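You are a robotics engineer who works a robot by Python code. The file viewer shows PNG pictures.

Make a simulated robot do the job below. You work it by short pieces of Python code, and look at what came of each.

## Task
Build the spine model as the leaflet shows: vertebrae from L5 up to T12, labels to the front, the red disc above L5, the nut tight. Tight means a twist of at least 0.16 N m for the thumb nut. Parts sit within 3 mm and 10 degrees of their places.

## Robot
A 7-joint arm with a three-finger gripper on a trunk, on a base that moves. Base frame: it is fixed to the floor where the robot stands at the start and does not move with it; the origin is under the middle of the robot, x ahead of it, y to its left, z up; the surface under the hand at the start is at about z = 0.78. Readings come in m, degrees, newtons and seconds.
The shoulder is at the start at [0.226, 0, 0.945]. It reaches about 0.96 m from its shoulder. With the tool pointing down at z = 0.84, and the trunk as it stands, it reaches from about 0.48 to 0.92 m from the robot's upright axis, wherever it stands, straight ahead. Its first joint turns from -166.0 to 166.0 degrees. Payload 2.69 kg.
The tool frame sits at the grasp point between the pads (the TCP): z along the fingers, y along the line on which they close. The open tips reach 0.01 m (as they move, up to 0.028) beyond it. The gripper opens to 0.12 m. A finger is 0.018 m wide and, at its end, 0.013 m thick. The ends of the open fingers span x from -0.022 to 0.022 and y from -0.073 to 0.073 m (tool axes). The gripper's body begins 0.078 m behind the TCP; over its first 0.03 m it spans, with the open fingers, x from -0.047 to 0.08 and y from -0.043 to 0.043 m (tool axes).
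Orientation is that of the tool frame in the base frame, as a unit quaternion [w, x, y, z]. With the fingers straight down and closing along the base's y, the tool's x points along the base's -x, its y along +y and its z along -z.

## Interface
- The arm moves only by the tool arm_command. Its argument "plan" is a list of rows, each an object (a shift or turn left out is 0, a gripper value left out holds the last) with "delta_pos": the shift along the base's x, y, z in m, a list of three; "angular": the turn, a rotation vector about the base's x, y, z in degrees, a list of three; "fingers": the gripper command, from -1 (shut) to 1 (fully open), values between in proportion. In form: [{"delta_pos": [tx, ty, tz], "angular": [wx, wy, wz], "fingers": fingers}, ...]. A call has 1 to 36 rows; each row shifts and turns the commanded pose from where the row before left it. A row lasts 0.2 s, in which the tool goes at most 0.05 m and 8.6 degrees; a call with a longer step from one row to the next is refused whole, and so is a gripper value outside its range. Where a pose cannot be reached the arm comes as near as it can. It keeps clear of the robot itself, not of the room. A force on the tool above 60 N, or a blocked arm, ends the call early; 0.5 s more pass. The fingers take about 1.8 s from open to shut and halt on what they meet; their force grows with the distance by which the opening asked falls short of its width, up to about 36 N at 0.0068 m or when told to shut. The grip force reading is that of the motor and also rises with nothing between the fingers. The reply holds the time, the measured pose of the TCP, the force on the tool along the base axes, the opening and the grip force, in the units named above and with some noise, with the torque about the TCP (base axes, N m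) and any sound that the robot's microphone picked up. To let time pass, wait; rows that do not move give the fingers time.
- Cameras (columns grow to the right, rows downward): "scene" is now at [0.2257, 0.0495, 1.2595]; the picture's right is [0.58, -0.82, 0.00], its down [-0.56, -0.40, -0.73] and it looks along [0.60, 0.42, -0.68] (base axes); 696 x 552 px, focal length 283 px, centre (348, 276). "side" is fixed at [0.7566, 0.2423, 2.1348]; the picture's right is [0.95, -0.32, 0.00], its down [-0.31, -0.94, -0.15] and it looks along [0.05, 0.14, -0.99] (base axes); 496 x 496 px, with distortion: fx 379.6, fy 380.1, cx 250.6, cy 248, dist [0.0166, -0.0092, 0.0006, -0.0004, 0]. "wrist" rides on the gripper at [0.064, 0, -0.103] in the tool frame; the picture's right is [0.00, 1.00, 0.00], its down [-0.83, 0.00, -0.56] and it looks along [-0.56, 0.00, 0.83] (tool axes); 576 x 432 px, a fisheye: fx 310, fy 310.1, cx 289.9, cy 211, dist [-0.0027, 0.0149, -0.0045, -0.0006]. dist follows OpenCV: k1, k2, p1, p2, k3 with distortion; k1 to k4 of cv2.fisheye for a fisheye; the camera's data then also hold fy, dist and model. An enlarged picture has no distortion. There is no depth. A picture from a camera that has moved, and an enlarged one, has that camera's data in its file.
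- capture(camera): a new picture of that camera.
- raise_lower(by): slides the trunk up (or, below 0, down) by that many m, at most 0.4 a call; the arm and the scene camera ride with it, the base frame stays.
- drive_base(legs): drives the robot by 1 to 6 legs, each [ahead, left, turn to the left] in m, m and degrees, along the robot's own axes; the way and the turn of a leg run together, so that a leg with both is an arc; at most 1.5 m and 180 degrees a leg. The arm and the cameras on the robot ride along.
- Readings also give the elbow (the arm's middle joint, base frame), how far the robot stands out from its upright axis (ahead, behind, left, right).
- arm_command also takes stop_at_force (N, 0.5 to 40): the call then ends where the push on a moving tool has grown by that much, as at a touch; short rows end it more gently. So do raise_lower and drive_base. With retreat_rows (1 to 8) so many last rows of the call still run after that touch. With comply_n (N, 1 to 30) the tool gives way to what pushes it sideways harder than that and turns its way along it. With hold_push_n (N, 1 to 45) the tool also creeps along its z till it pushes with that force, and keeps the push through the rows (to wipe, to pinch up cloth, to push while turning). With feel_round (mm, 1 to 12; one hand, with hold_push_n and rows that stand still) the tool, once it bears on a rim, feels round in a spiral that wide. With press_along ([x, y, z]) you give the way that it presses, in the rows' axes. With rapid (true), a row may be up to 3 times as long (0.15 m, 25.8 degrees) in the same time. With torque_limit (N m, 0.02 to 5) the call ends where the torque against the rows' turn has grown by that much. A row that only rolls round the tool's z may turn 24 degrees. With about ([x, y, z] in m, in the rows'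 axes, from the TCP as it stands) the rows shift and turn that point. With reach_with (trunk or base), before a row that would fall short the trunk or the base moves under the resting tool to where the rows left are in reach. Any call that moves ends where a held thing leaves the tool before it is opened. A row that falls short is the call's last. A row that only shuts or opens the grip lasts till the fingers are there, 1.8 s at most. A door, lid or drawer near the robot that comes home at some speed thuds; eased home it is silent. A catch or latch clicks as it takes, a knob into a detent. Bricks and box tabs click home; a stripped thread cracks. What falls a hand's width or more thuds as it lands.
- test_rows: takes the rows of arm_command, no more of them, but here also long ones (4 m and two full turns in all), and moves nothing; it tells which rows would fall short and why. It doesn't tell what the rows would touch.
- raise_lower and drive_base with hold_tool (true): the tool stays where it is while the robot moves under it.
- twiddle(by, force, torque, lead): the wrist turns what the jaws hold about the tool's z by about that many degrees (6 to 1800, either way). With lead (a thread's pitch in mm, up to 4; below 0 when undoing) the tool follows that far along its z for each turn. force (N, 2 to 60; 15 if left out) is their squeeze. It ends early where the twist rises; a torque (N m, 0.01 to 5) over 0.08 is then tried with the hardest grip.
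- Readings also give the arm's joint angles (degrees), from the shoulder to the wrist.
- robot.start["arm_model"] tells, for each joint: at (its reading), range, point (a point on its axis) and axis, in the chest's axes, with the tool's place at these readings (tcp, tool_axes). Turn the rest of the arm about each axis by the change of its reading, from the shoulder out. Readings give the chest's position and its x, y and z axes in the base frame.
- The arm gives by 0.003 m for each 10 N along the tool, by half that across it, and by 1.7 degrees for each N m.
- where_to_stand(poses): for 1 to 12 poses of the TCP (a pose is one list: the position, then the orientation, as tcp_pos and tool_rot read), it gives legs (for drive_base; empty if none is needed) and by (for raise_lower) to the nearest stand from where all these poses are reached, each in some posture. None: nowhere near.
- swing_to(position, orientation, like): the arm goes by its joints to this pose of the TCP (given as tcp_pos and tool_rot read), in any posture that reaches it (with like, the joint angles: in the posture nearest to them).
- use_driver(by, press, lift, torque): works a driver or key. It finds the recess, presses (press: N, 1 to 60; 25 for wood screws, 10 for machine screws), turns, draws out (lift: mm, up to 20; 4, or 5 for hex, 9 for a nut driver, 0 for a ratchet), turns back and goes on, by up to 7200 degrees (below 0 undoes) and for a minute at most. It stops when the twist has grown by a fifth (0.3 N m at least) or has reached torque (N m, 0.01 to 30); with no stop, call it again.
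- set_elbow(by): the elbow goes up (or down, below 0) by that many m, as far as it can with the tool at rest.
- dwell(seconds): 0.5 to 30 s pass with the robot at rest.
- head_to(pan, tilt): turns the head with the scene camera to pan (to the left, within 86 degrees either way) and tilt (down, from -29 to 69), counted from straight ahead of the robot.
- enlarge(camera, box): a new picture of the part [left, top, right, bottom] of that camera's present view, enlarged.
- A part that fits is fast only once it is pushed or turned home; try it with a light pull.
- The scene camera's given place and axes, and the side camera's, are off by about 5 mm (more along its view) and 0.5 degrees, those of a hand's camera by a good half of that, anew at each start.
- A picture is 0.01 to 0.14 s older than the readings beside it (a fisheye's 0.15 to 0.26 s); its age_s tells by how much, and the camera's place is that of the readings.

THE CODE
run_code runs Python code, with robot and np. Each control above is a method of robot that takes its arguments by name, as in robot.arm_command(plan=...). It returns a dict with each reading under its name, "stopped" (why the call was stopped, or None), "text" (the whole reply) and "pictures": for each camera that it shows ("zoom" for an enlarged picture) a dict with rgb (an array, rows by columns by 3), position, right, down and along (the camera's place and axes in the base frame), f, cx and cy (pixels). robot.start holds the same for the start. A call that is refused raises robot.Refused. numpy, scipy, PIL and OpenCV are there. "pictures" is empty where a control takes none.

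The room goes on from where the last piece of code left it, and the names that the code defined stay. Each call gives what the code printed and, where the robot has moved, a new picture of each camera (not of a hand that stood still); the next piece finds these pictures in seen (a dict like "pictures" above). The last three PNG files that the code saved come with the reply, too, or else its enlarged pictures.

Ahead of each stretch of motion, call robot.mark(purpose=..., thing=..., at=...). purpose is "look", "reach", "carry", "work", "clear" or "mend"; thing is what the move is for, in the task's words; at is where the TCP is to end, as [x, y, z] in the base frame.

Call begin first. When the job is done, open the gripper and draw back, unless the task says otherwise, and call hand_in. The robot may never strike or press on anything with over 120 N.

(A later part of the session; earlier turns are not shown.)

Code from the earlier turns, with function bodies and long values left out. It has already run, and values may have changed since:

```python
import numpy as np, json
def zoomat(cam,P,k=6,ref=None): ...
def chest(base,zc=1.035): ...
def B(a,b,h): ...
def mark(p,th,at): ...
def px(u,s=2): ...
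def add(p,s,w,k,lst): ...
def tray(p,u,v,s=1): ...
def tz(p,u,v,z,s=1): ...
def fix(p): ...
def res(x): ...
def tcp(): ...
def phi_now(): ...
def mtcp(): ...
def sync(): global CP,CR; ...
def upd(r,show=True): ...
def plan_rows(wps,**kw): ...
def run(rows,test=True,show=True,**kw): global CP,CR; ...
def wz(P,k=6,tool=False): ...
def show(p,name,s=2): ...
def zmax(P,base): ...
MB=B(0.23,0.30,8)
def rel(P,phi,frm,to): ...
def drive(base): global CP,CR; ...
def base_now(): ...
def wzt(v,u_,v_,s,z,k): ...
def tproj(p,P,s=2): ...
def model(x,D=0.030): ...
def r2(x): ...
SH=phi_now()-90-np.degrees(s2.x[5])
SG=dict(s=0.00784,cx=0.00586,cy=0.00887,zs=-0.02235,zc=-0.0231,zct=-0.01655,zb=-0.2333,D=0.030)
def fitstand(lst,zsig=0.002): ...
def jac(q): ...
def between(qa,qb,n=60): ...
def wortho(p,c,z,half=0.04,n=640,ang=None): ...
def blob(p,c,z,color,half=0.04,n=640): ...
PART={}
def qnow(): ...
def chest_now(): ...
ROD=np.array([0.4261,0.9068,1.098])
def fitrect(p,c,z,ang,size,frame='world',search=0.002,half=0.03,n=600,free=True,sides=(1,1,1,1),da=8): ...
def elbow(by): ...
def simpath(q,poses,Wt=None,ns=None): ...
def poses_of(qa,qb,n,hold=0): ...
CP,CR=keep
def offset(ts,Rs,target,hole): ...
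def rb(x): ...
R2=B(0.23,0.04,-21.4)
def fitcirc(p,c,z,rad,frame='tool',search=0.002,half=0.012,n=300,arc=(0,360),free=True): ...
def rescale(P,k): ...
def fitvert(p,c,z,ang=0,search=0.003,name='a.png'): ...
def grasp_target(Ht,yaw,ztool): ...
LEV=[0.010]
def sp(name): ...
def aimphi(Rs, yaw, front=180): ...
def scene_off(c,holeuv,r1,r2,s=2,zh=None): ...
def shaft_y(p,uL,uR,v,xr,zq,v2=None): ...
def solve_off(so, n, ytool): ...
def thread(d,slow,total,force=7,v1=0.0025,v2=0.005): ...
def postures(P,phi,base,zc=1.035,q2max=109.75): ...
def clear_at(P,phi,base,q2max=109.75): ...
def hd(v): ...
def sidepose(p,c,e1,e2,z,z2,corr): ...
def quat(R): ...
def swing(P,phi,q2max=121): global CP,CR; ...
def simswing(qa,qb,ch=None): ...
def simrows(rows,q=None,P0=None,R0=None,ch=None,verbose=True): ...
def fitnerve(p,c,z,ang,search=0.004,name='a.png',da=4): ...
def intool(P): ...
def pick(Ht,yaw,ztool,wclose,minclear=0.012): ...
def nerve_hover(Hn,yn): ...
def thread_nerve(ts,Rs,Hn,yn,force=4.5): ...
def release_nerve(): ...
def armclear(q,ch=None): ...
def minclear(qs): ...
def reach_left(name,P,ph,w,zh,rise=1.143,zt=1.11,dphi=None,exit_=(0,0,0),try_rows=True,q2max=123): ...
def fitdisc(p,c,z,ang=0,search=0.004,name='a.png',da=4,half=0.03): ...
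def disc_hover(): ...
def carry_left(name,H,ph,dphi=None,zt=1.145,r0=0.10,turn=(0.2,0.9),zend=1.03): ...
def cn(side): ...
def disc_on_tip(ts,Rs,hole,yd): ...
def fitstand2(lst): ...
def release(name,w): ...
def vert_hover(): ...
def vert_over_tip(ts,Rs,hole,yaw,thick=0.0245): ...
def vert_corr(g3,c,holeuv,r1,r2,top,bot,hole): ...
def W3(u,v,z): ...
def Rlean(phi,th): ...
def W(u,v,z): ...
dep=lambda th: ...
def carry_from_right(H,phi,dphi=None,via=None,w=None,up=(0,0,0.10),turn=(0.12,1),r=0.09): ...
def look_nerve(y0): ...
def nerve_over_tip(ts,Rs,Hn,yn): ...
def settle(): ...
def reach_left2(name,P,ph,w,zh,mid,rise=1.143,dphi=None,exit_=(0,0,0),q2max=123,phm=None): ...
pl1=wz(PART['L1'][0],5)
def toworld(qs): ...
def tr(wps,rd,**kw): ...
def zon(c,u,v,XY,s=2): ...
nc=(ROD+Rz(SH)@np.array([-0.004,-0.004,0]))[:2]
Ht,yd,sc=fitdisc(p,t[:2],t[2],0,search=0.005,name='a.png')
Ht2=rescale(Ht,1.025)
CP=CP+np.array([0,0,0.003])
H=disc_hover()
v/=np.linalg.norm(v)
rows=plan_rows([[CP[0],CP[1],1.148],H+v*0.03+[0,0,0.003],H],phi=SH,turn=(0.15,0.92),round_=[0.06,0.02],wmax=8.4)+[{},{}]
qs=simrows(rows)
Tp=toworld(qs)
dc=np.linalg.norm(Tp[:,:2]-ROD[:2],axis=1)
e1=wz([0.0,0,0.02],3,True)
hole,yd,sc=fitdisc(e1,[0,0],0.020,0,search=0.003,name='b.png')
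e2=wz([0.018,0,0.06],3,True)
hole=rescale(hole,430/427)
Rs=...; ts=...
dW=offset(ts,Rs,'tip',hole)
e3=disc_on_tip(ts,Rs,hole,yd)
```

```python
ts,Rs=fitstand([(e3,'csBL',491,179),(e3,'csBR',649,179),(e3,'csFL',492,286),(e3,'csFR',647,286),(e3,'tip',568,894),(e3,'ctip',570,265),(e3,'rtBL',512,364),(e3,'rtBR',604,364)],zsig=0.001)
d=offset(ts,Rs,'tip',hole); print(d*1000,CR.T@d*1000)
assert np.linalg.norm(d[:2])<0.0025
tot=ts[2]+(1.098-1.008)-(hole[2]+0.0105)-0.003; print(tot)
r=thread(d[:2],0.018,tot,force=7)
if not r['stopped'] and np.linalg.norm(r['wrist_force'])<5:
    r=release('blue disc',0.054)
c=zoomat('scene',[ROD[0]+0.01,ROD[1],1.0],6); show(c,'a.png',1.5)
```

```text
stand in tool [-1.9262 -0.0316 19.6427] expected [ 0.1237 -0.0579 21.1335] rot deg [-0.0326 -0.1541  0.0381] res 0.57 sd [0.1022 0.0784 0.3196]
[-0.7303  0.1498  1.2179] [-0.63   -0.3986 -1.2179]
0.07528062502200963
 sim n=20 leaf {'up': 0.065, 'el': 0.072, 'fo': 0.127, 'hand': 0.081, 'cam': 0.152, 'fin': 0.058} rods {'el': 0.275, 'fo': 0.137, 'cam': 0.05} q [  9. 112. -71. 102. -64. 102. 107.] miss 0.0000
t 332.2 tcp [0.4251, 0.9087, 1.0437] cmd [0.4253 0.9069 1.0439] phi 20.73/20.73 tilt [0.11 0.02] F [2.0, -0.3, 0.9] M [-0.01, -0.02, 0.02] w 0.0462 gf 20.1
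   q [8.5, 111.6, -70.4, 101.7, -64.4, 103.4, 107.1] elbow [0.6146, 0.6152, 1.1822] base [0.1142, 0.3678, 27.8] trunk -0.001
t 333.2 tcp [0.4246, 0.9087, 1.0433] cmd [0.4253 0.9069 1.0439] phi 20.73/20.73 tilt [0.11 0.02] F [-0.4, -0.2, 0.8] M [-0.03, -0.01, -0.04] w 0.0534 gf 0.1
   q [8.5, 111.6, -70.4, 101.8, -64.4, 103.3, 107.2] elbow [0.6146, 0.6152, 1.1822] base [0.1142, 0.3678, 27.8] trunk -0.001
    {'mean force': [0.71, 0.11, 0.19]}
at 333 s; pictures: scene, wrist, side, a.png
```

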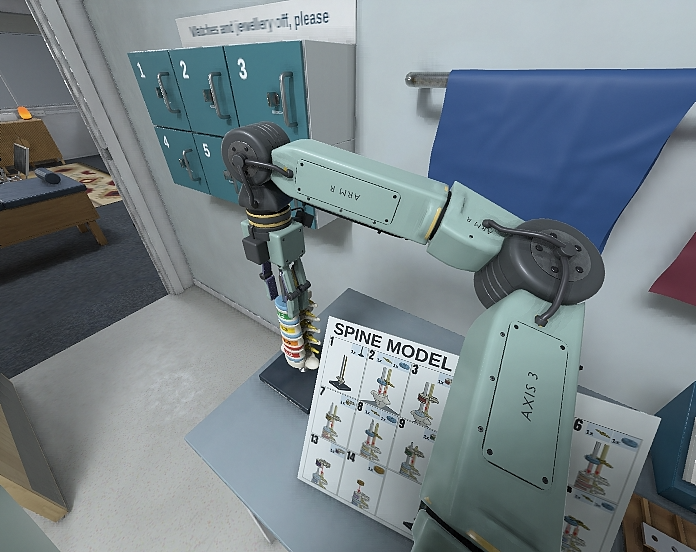

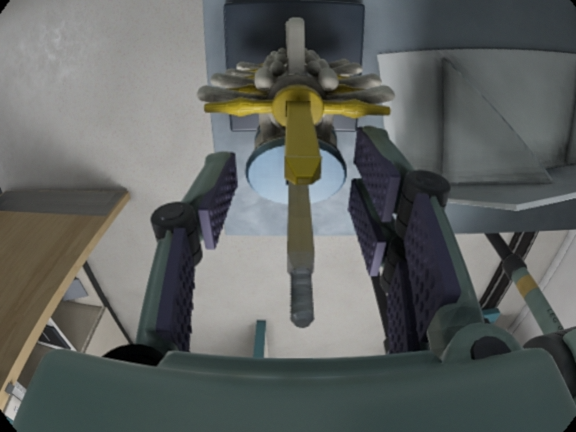

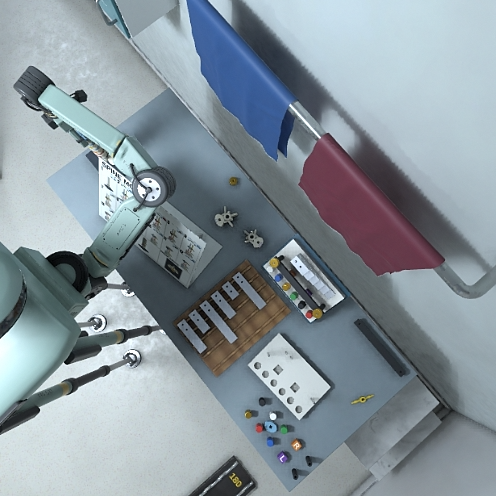

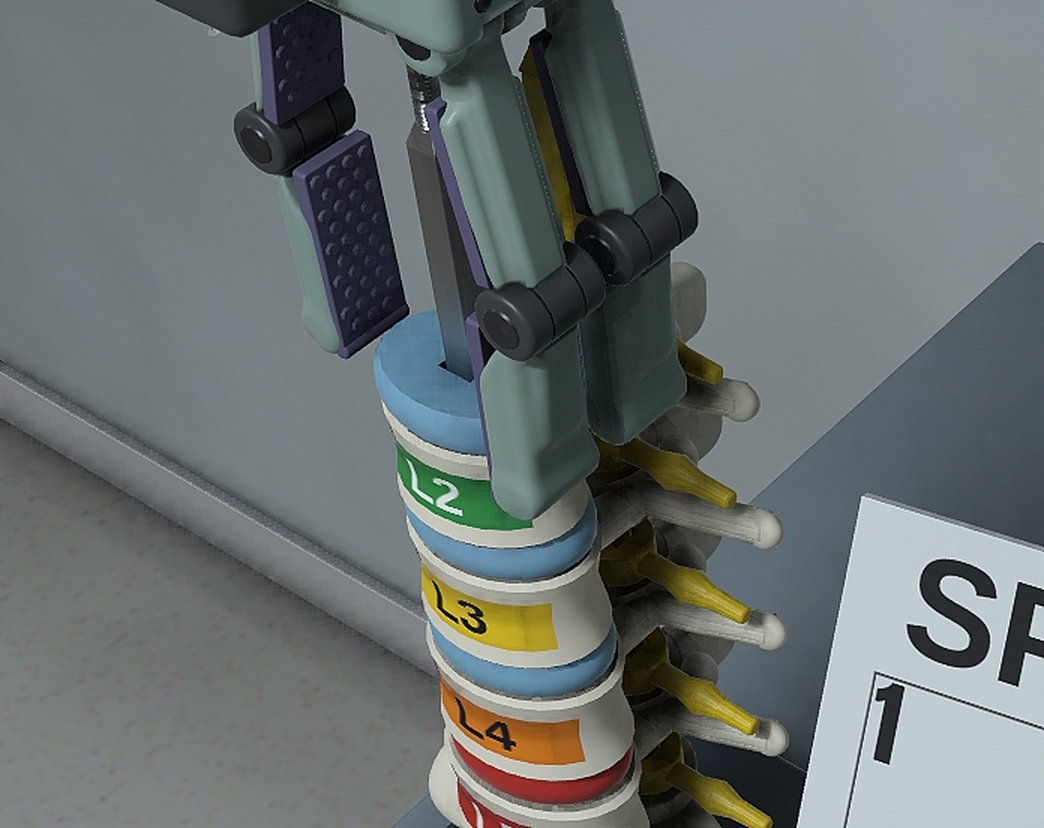

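```python
LEV[0]=1.0185-(ROD[2]+SG['zb'])
P=PART['L1'][0].copy()
# refine L1 from the close-up taken over L2
def wpt(p,u,v,z,s=1.5):
    o,d_=tray(p,u,v,s); o=p['tcp']+p['Rt']@o; d_=p['Rt']@d_; return o+d_*(z-o[2])/d_[2]
hq=np.mean([wpt(pl1,*uv,0.8035) for uv in ((443,410),(542,426),(560,506),(467,490))],0); cq=wpt(pl1,567,699,0.8035)
print(hq,np.linalg.norm(hq-cq),np.degrees(np.arctan2(*(hq-cq)[[1,0]])))
for nm,bs in (('R2',R2),('a',B(0.25,0.10,-21.4)),('b',B(0.25,0.04,-10)),('c',B(0.25,0.04,8)),('d',B(0.23,0.0,0)),('e',B(0.25,0.10,0))):
    for q2 in (100,104):
        q=postures([P[0],P[1],0.817],183.5,bs,q2max=q2)
        print(nm,q2,{k:round(float(v),3) for k,v in armclear(q,chest(bs))[0].items()},np.degrees(q).round(0))
```

```text
[0.7414 0.567  0.8035] 0.030011457627089334 -177.27966032024588
R2 100 {'up': 0.242, 'el': 0.218, 'fo': 0.032, 'hand': 0.047, 'cam': 0.065, 'fin': 0.11} [ -8.  99. -96.  94. -81.  83. -82.]
R2 104 {'up': 0.244, 'el': 0.22, 'fo': 0.034, 'hand': 0.047, 'cam': 0.065, 'fin': 0.11} [  -9.  104. -100.   94.  -77.   79.  -83.]
a 100 {'up': 0.223, 'el': 0.22, 'fo': 0.034, 'hand': 0.047, 'cam': 0.065, 'fin': 0.11} [  2. 100. -95. 105. -82.  83. -82.]
a 104 {'up': 0.226, 'el': 0.221, 'fo': 0.035, 'hand': 0.047, 'cam': 0.065, 'fin': 0.11} [  1. 103. -98. 105. -79.  79. -82.]
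b 100 {'up': 0.225, 'el': 0.224, 'fo': 0.038, 'hand': 0.047, 'cam': 0.065, 'fin': 0.11} [ 11. 100. -95. 105. -82.  83. -79.]
b 104 {'up': 0.227, 'el': 0.225, 'fo': 0.039, 'hand': 0.047, 'cam': 0.065, 'fin': 0.11} [ 11. 103. -98. 105. -79.  79. -79.]
c 100 {'up': 0.2, 'el': 0.218, 'fo': 0.032, 'hand': 0.047, 'cam': 0.065, 'fin': 0.11} [ 40.  99. -93. 112. -83.  84. -83.]
c 104 {'up': 0.205, 'el': 0.219, 'fo': 0.034, 'hand': 0.047, 'cam': 0.065, 'fin': 0.11} [ 40. 104. -97. 112. -80.  79. -83.]
d 100 {'up': 0.229, 'el': 0.22, 'fo': 0.034, 'hand': 0.047, 'cam': 0.065, 'fin': 0.11} [ 20. 100. -95. 102. -82.  83. -81.]
d 104 {'up': 0.231, 'el': 0.221, 'fo': 0.035, 'hand': 0.047, 'cam': 0.065, 'fin': 0.11} [ 20. 103. -98. 102. -79.  80. -82.]
e 100 {'up': 0.192, 'el': 0.215, 'fo': 0.029, 'hand': 0.047, 'cam': 0.065, 'fin': 0.11} [ 37.  99. -93. 115. -83.  84. -85.]
e 104 {'up': 0.197, 'el': 0.217, 'fo': 0.031, 'hand': 0.047, 'cam': 0.065, 'fin': 0.11} [ 36. 104. -96. 115. -80.  79. -85.]
at 333 s; pictures: none, as the robot has not moved
```

```python
P=np.array([0.7412,0.5666,0.8035]); SA=B(0.25,0.10,-21.4)
mark('clear','blue disc',[CP[0],CP[1],1.142])
run(plan_rows([[CP[0],CP[1],1.142]],vmax=0.035))
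mark('reach','vertebra L1',[P[0],P[1],0.817])
drive(SA)
ph=183.1; dph=(ph-phi_now())%360
rows=plan_rows([[P[0]+0.012,P[1],1.09],[P[0]+0.008,P[1],0.95],[P[0],P[1],0.868]],dphi=dph,turn=(0,0.97),w=0.060,wwin=(0.1,1),round_=[0.04,0.05],wmax=8.55)+[{},{}]
qs=simrows(rows); print(len(rows),minclear(qs)); assert minclear(qs)>0.02
run(rows)
print(armclear(qnow())[0])
t=intool(P); print(t)
p=wz(t+[-0.012,0,0],3,True); show(p,'b.png')
Ht,yv=fitvert(p,t[:2],t[2],search=0.006)
```

```text
t 334.5 tcp [0.4273, 0.906, 1.1421] cmd [0.4253 0.9069 1.142 ] phi 20.73/20.73 tilt [0.11 0.02] F [0.9, 0.1, 0.1] M [-0.05, 0.0, -0.03] w 0.0534 gf 0.2
   q [5.7, 118.9, -64.9, 89.1, -59.1, 112.2, 103.2] elbow [0.5842, 0.6196, 1.2222] base [0.1141, 0.3678, 27.8] trunk -0.001
t 336.7 tcp [0.727, 0.5193, 1.1423] cmd [0.727  0.5193 1.1423] phi -6.77/-6.77 tilt [ 0.11 -0.12] F [-0.1, 0.1, -0.2] M [-0.01, 0.0, 0.03] w 0.0534 gf 0.2
   q [5.7, 118.9, -64.9, 89.2, -59.0, 112.1, 103.3] elbow [0.7333, 0.1875, 1.2236] base [0.2005, 0.1808, 0.5] trunk -0.001
 sim n=29 leaf {'up': 0.219, 'el': 0.194, 'fo': 0.051, 'hand': 0.046, 'cam': 0.038, 'fin': 0.048} rods {'el': 0.693, 'fo': 0.411, 'cam': 0.364} q [  3.  98. -87. 104. -81.  91. -81.] miss 0.0000
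29 0.038273097834159005
t 343.2 tcp [0.7423, 0.5655, 0.8686] cmd [0.7412 0.5666 0.868 ] phi -176.79/-176.90 tilt [-0.35  0.1 ] F [-0.9, -0.1, 0.0] M [0.03, 0.02, 0.04] w 0.0597 gf 0.1
   q [2.5, 93.6, -82.9, 104.1, -84.5, 95.8, -80.8] elbow [0.7849, 0.2068, 1.0609] base [0.2007, 0.1803, 0.5] trunk -0.001
    {'mean force': [-0.06, 0.36, 0.13]}
{'up': np.float64(0.21576166532003083), 'el': np.float64(0.2099061904144879), 'fo': np.float64(0.050485414471192466), 'hand': np.float64(0.0471491860600294), 'cam': np.float64(0.038752393133712766), 'fin': np.float64(0.08367347519893799)}
[0.     0.     0.0645]
hole [-0.8413  3.5325 64.4639] yaw 0.62 (square 0.67) side 9.22 canal r 7.00 k 0.9998
at 343 s; pictures: scene, wrist, side, b.png, a.png
```

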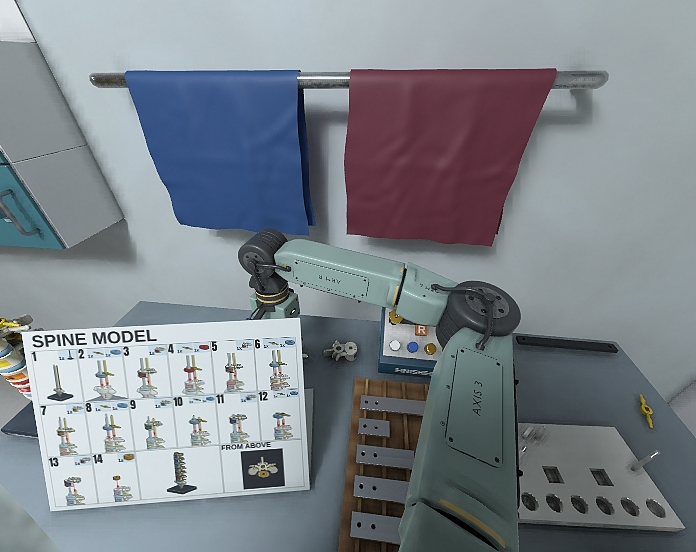

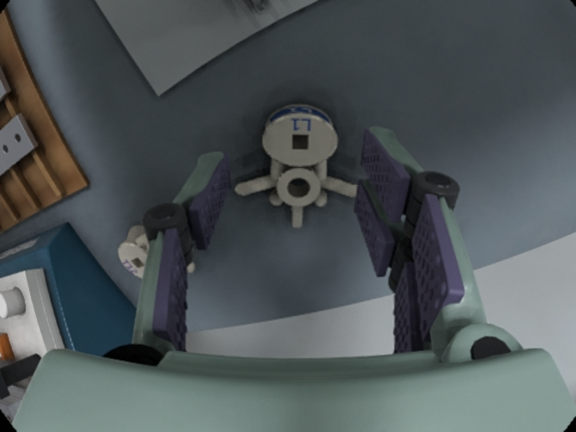

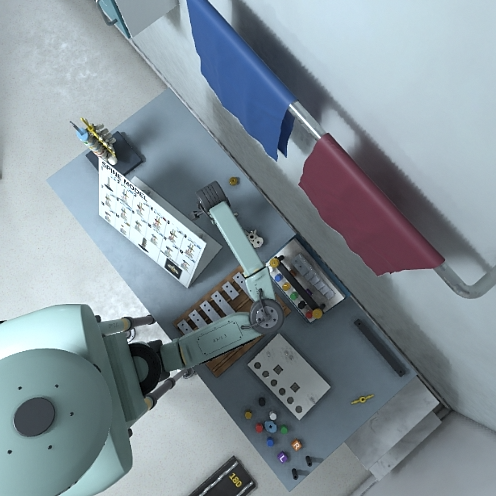

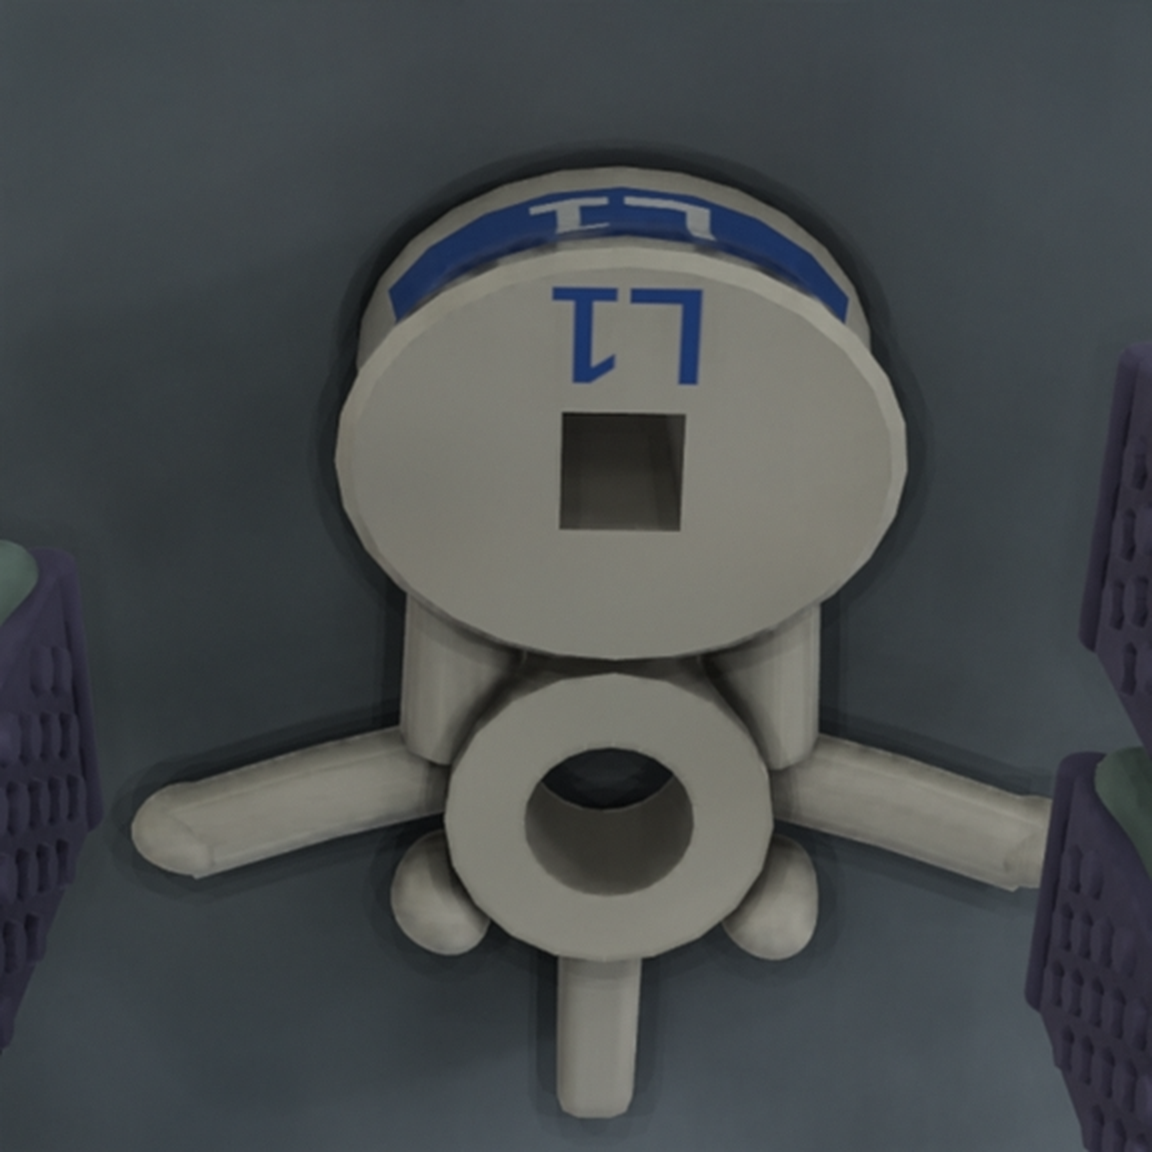

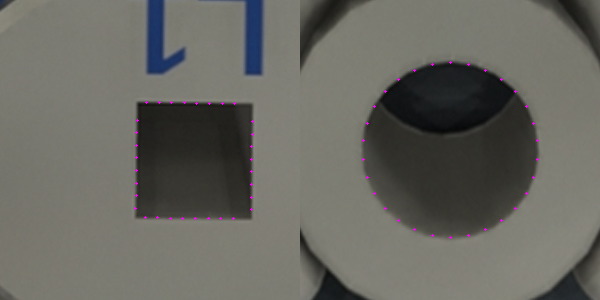

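```python
r=pick(Ht,yv,0.0138,0.0372)
assert not r['stopped'] and 0.040<r['width']<0.045
H=vert_hover(); H[2]=1.155
mark('carry','vertebra L1',[ROD[0],ROD[1],1.058])
Pc,phc=rel(H,SH+180,base_now(),MB); print(Pc,phc)
rows=plan_rows([[CP[0]+0.004,CP[1],1.12],Pc],phi=phc,turn=(0.1,1),round_=0.05,wmax=8.4,vmax=0.042)
qs=simrows(rows); assert minclear(qs)>0.015
run(rows); drive(MB); settle()
g1=wz([-0.012,0,0.014],2.5,True); hole,yv=fitvert(g1,[-0.001,0],0.0138,search=0.003,name='b.png')
g2=wz([0.018,0,0.075],3,True); show(g2,'a.png')
```

```text
sim n=9 leaf {'up': 0.213, 'el': 0.21, 'fo': 0.034, 'hand': 0.047, 'cam': 0.041, 'fin': 0.086} rods {'el': 0.73, 'fo': 0.41, 'cam': 0.39} q [  2.  93. -90. 105. -87.  89. -80.] miss 0.0000
t 345.5 tcp [0.7401, 0.5708, 0.8185] cmd [0.7408 0.5701 0.8173] phi -177.25/-177.52 tilt [0.11 0.23] F [-1.0, 0.8, 0.2] M [0.02, 0.03, -0.01] w 0.042 gf 20.7
   q [2.1, 90.3, -87.8, 104.4, -89.2, 91.9, -80.0] elbow [0.7844, 0.2102, 1.0387] base [0.2007, 0.1803, 0.5] trunk -0.001
    {'mean force': [0.24, -0.11, -0.19]}
[0.7604 0.5013 1.155 ] 171.9202025018235
 sim n=12 leaf {'up': 0.211, 'el': 0.203, 'fo': 0.034, 'hand': 0.049, 'cam': 0.023, 'fin': 0.057} rods {'el': 0.693, 'fo': 0.409, 'cam': 0.386} q [  8. 119. -65.  84. -60. 114. -82.] miss 0.0000
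t 348.4 tcp [0.7639, 0.5001, 1.1571] cmd [0.7604 0.5013 1.155 ] phi 172.32/171.92 tilt [-0.35 -0.09] F [0.3, -0.5, -0.2] M [0.04, -0.01, -0.01] w 0.042 gf 20.8
   q [6.8, 118.9, -64.8, 83.5, -60.7, 115.4, -81.9] elbow [0.7354, 0.1834, 1.2218] base [0.2007, 0.1803, 0.5] trunk -0.001
t 350.8 tcp [0.4628, 0.904, 1.1563] cmd [0.4628 0.904  1.1563] phi -160.08/-160.08 tilt [-0.19 -0.27] F [0.4, -0.1, -0.3] M [0.01, 0.02, 0.01] w 0.042 gf 21.1
   q [6.9, 118.8, -64.7, 83.7, -60.8, 115.3, -81.8] elbow [0.5836, 0.6118, 1.2228] base [0.1114, 0.36, 27.8] trunk 0.0
hole [-1.1918  0.3137 13.5162] yaw 2.28 (square 2.29) side 9.27 canal r 7.06 k 0.9976
at 351 s; pictures: scene, wrist, side, b.png, a.png
```

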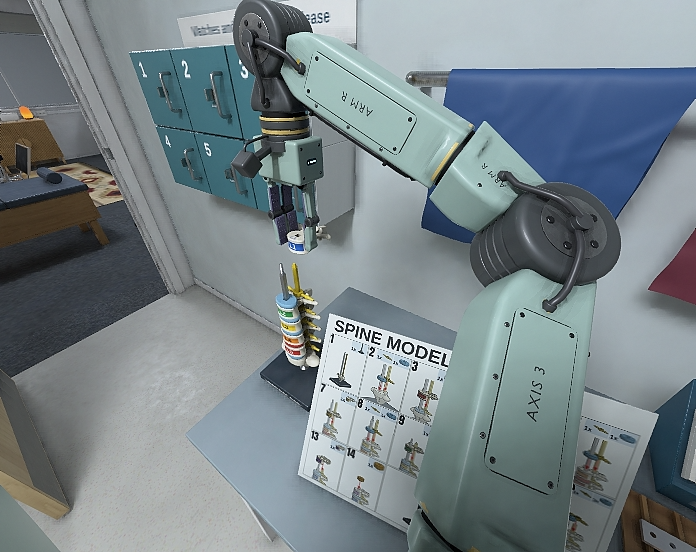

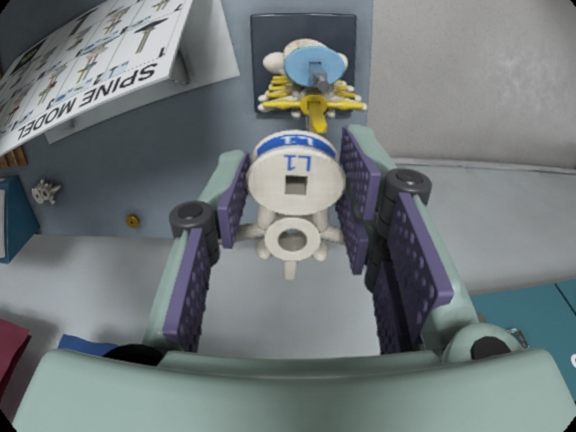

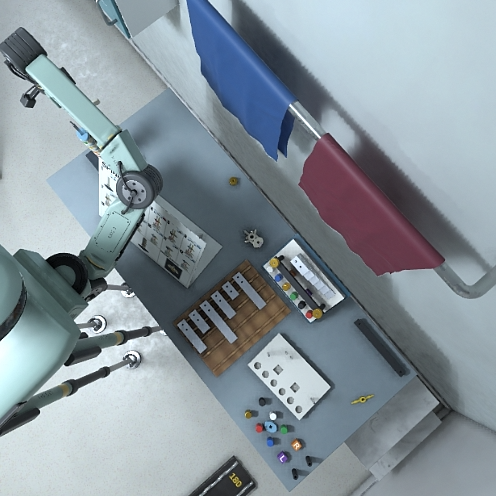

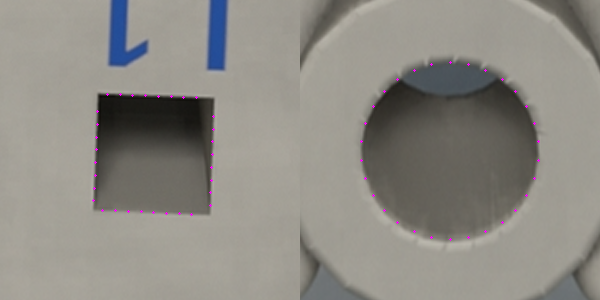

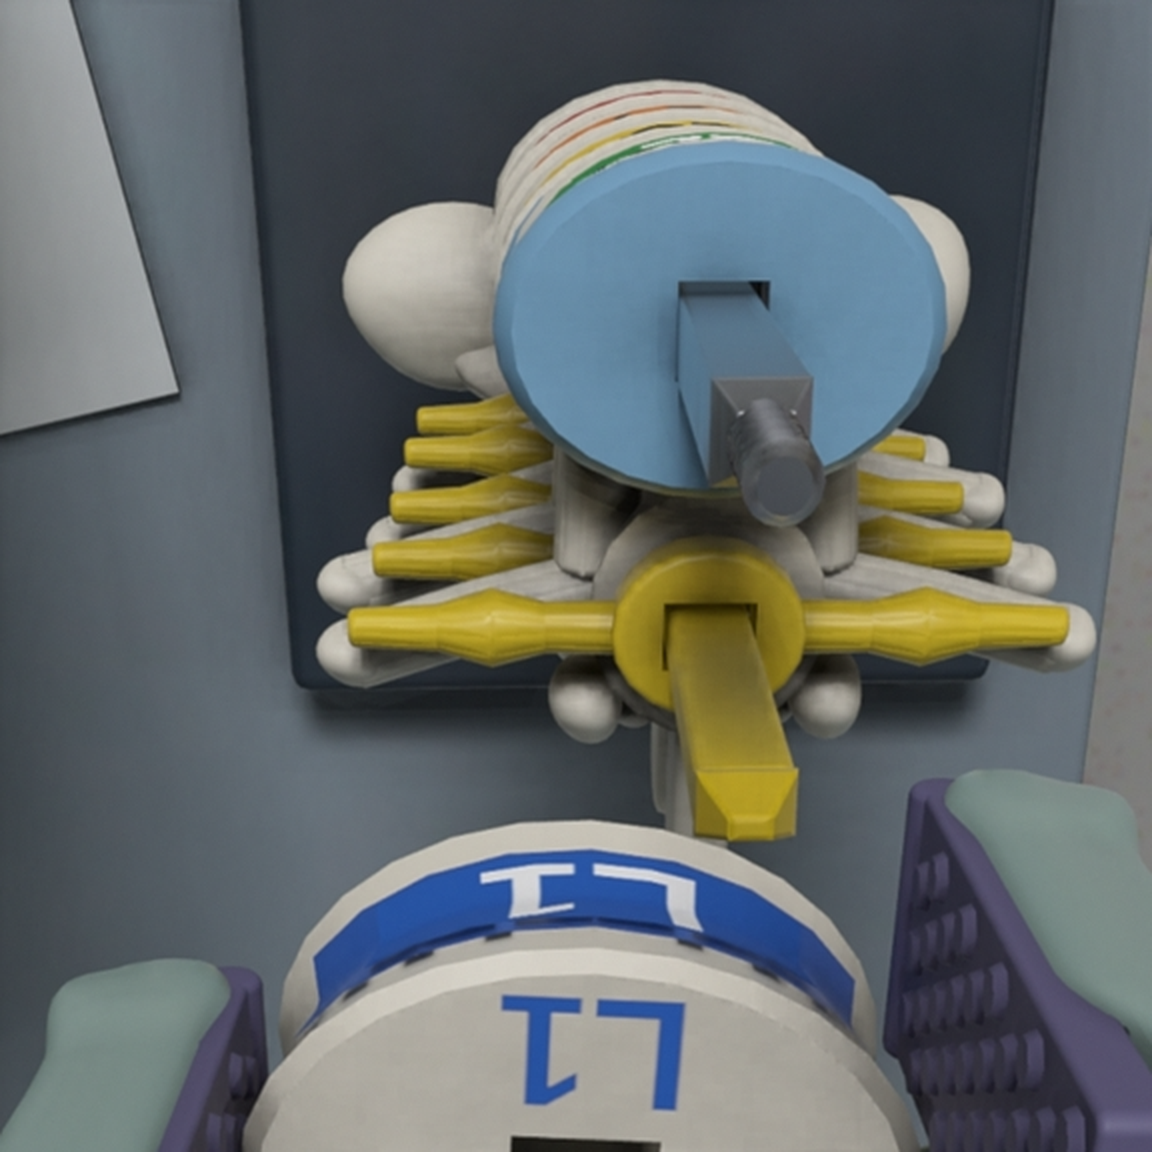

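```python
ts,Rs=fitstand([(g2,'rsFR',712,378),(g2,'rsFL',813,378),(g2,'rsBR',709,485),(g2,'tip',783,487),(g2,'rtFR',681,284),(g2,'rtFL',750,284),(g2,'csFR',695,771),(g2,'csFL',798,769),(g2,'csBR',694,838),(g2,'csBL',795,836),(g2,'ctip',751,830)],zsig=0.0015)
dW=offset(ts,Rs,'tip',hole+[0,0,0.0245]); print(dW*1000,(ROD-CP-CR@(hole+[0,0,0.0245]))*1000,aimphi(Rs,yv))
assert np.linalg.norm(dW[:2]-(ROD-CP-CR@hole)[:2])<0.004
g3,c=vert_over_tip(ts,Rs,hole,yv)
g1=wz([-0.012,0,0.014],2.5,True); hole,yv=fitvert(g1,hole[:2],hole[2],ang=yv,search=0.002,name='c.png')
```

```text
stand in tool [33.3433 14.7652 55.3517] expected [33.5495 15.138  58.3   ] rot deg [-0.2188  0.2411 -0.3234] res 1.24 sd [0.1126 0.0819 0.3843]
[-37.2902   1.992  -17.5358] [-37.7135   2.099  -20.2838] -156.4362932899131
[-37.2902   1.992  -17.5358] -156.4362932899131
t 353.8 tcp [0.4269, 0.9057, 1.1431] cmd [0.4255 0.906  1.1418] phi -156.68/-156.44 tilt [ 0.07 -0.34] F [0.1, -0.4, -0.8] M [0.01, 0.0, -0.02] w 0.042 gf 20.5
   q [4.8, 118.3, -64.8, 87.9, -59.8, 113.4, -79.4] elbow [0.5818, 0.6184, 1.2175] base [0.1112, 0.3603, 27.8] trunk 0.0
hole [-1.1976  0.3137 13.5269] yaw 2.28 (square 2.28) side 9.27 canal r 7.07 k 1.0001
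at 354 s; pictures: scene, wrist, side, a.png, b.png, c.png
```

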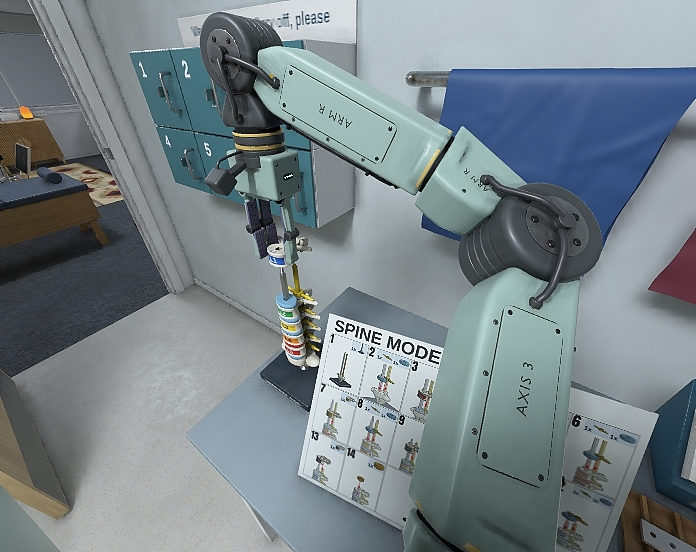

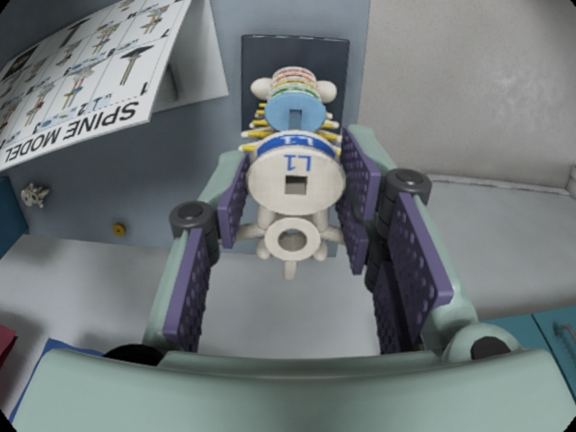

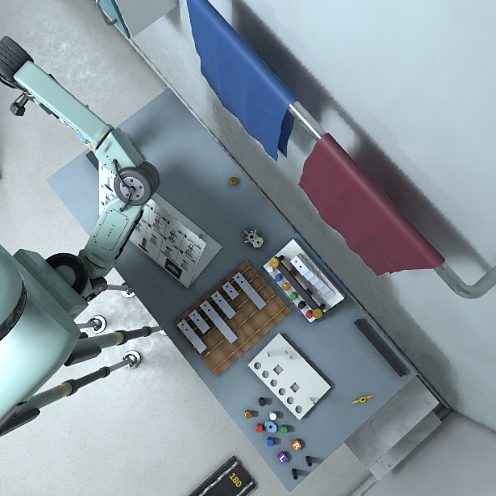

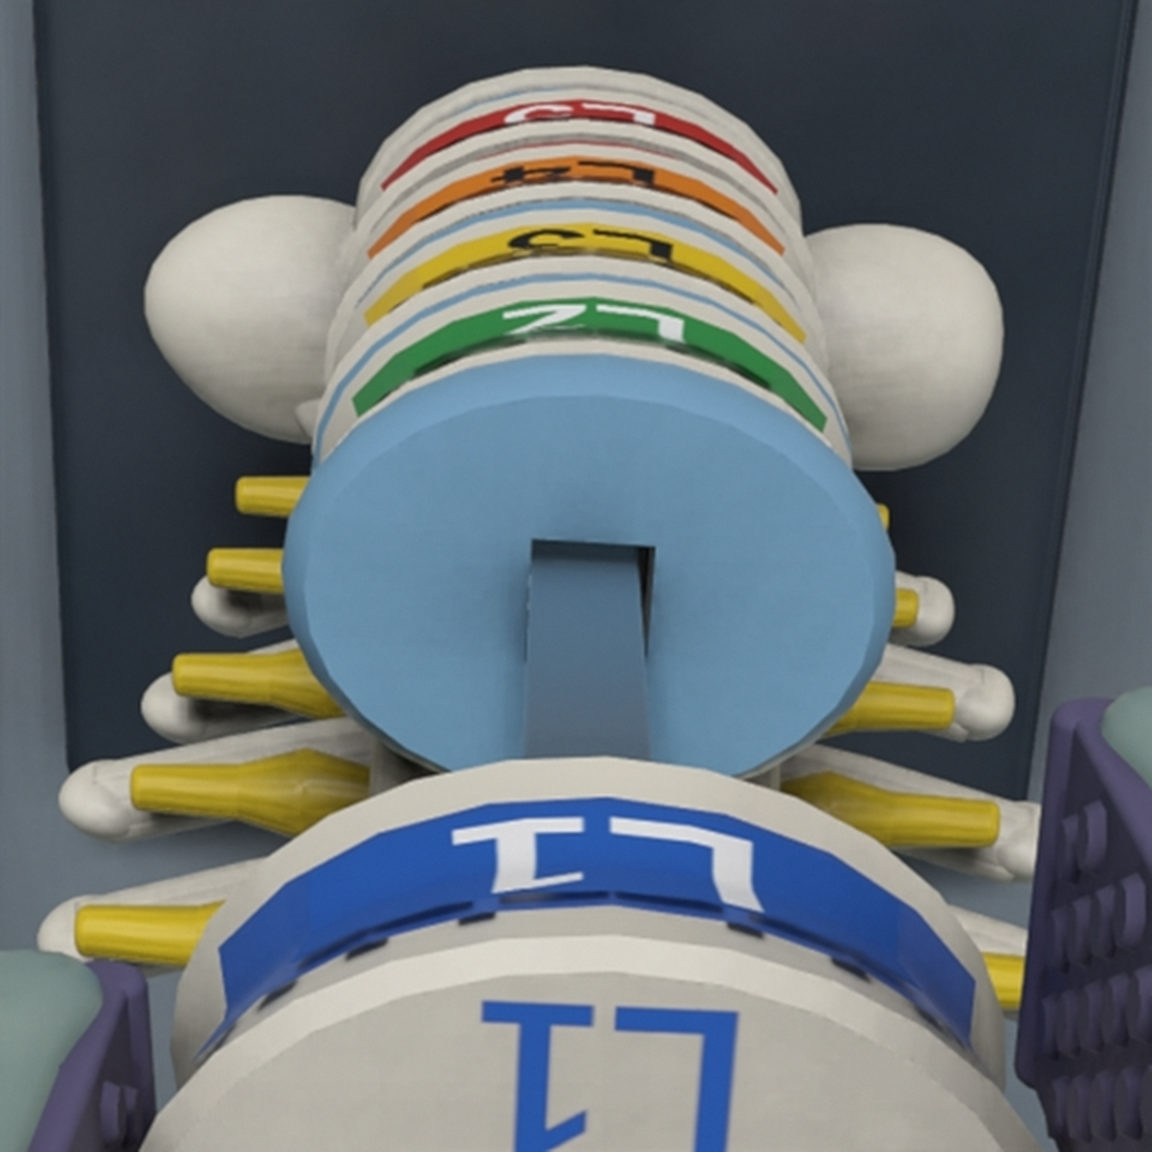

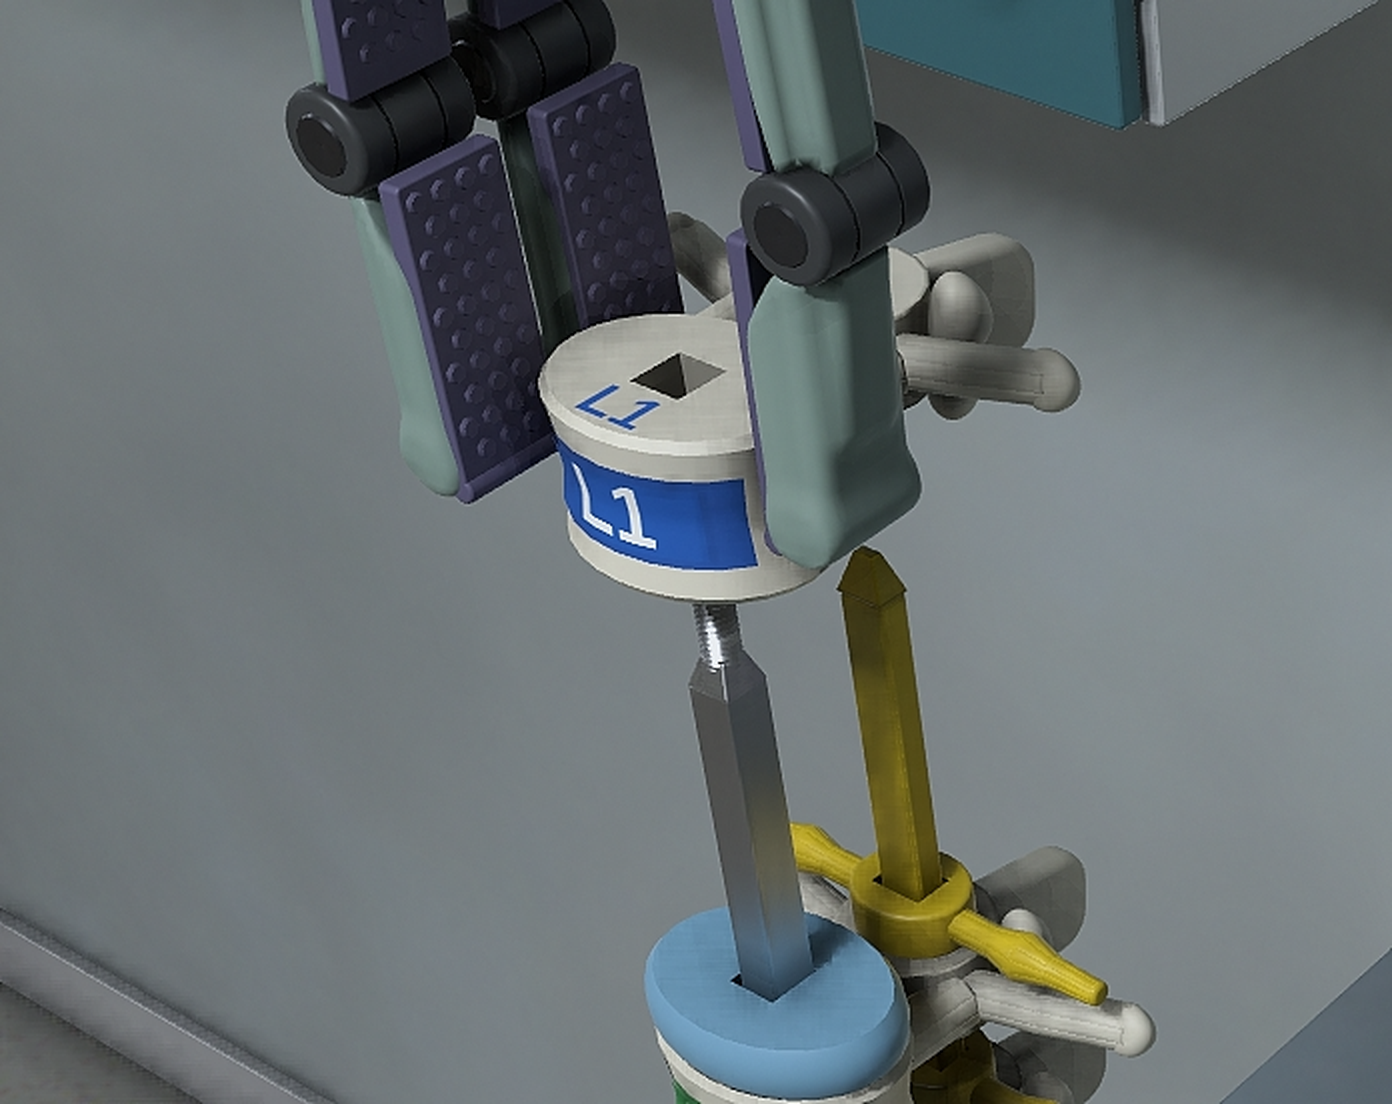

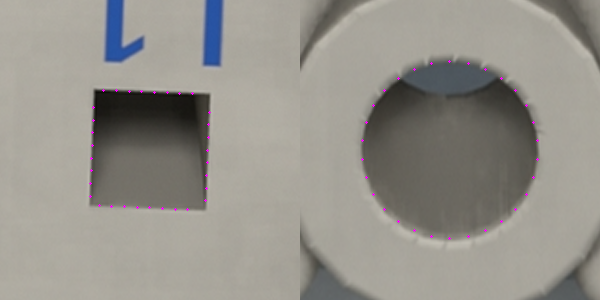

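```python
d=vert_corr(g3,c,(678.8,375.5),(727.5,681),(776.5,972.5),(525,651,752),(532,638,560),hole)
zs=zon(c,726,701,nc); zd=zon(c,771,998,nc); zh=zon(c,678.8,375.5,ROD[:2]); print(d*1000,'shoulder',zs,'disc top',zd,'held top',zh)
tot=(zh-0.0245)-zd-0.0025; print(tot,CP[2]-tot)
assert np.linalg.norm(d)<0.002 and 0.075<tot<0.088
r=thread(d[:2],0.03,tot,force=8)
if not r['stopped'] and np.linalg.norm(r['wrist_force'])<6:
    r=release('vertebra L1',0.052)
c=zoomat('scene',[ROD[0]+0.01,ROD[1],1.02],6); show(c,'a.png',2)
```

```text
width 7.744328394940579 7.79794018284655 shift in tool [0.281  0.2068 0.    ]
[-0.3402  0.0772  0.    ] shoulder 1.0758601761141944 disc top 1.019815273217361 held top 1.126471773408837
0.07965650019147591 1.062107652683876
 sim n=23 leaf {'up': 0.072, 'el': 0.079, 'fo': 0.133, 'hand': 0.092, 'cam': 0.16, 'fin': 0.055} rods {'el': 0.272, 'fo': 0.154, 'cam': 0.083} q [  8. 114. -70.  99. -62. 104. -77.] miss 0.0000
t 358.8 tcp [0.4255, 0.9066, 1.0614] cmd [0.4252 0.9061 1.0621] phi -156.68/-156.44 tilt [-0.04 -0.36] F [-0.8, 0.9, -0.4] M [-0.02, 0.02, -0.01] w 0.042 gf 20.4
   q [7.4, 111.9, -68.8, 98.6, -63.9, 106.3, -76.3] elbow [0.6074, 0.6129, 1.1807] base [0.1113, 0.3603, 27.8] trunk 0.0
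t 360.0 tcp [0.4254, 0.9066, 1.0615] cmd [0.4252 0.9061 1.0621] phi -156.68/-156.44 tilt [-0.04 -0.36] F [-0.1, 0.5, 0.2] M [-0.01, -0.01, -0.02] w 0.0516 gf 0.0
   q [7.4, 111.9, -68.7, 98.6, -63.9, 106.4, -76.3] elbow [0.6045, 0.6163, 1.1828] base [0.1112, 0.3603, 27.8] trunk 0.0
    {'mean force': [0.04, 0.16, -0.14]}
at 360 s; pictures: scene, wrist, side, a.png
```

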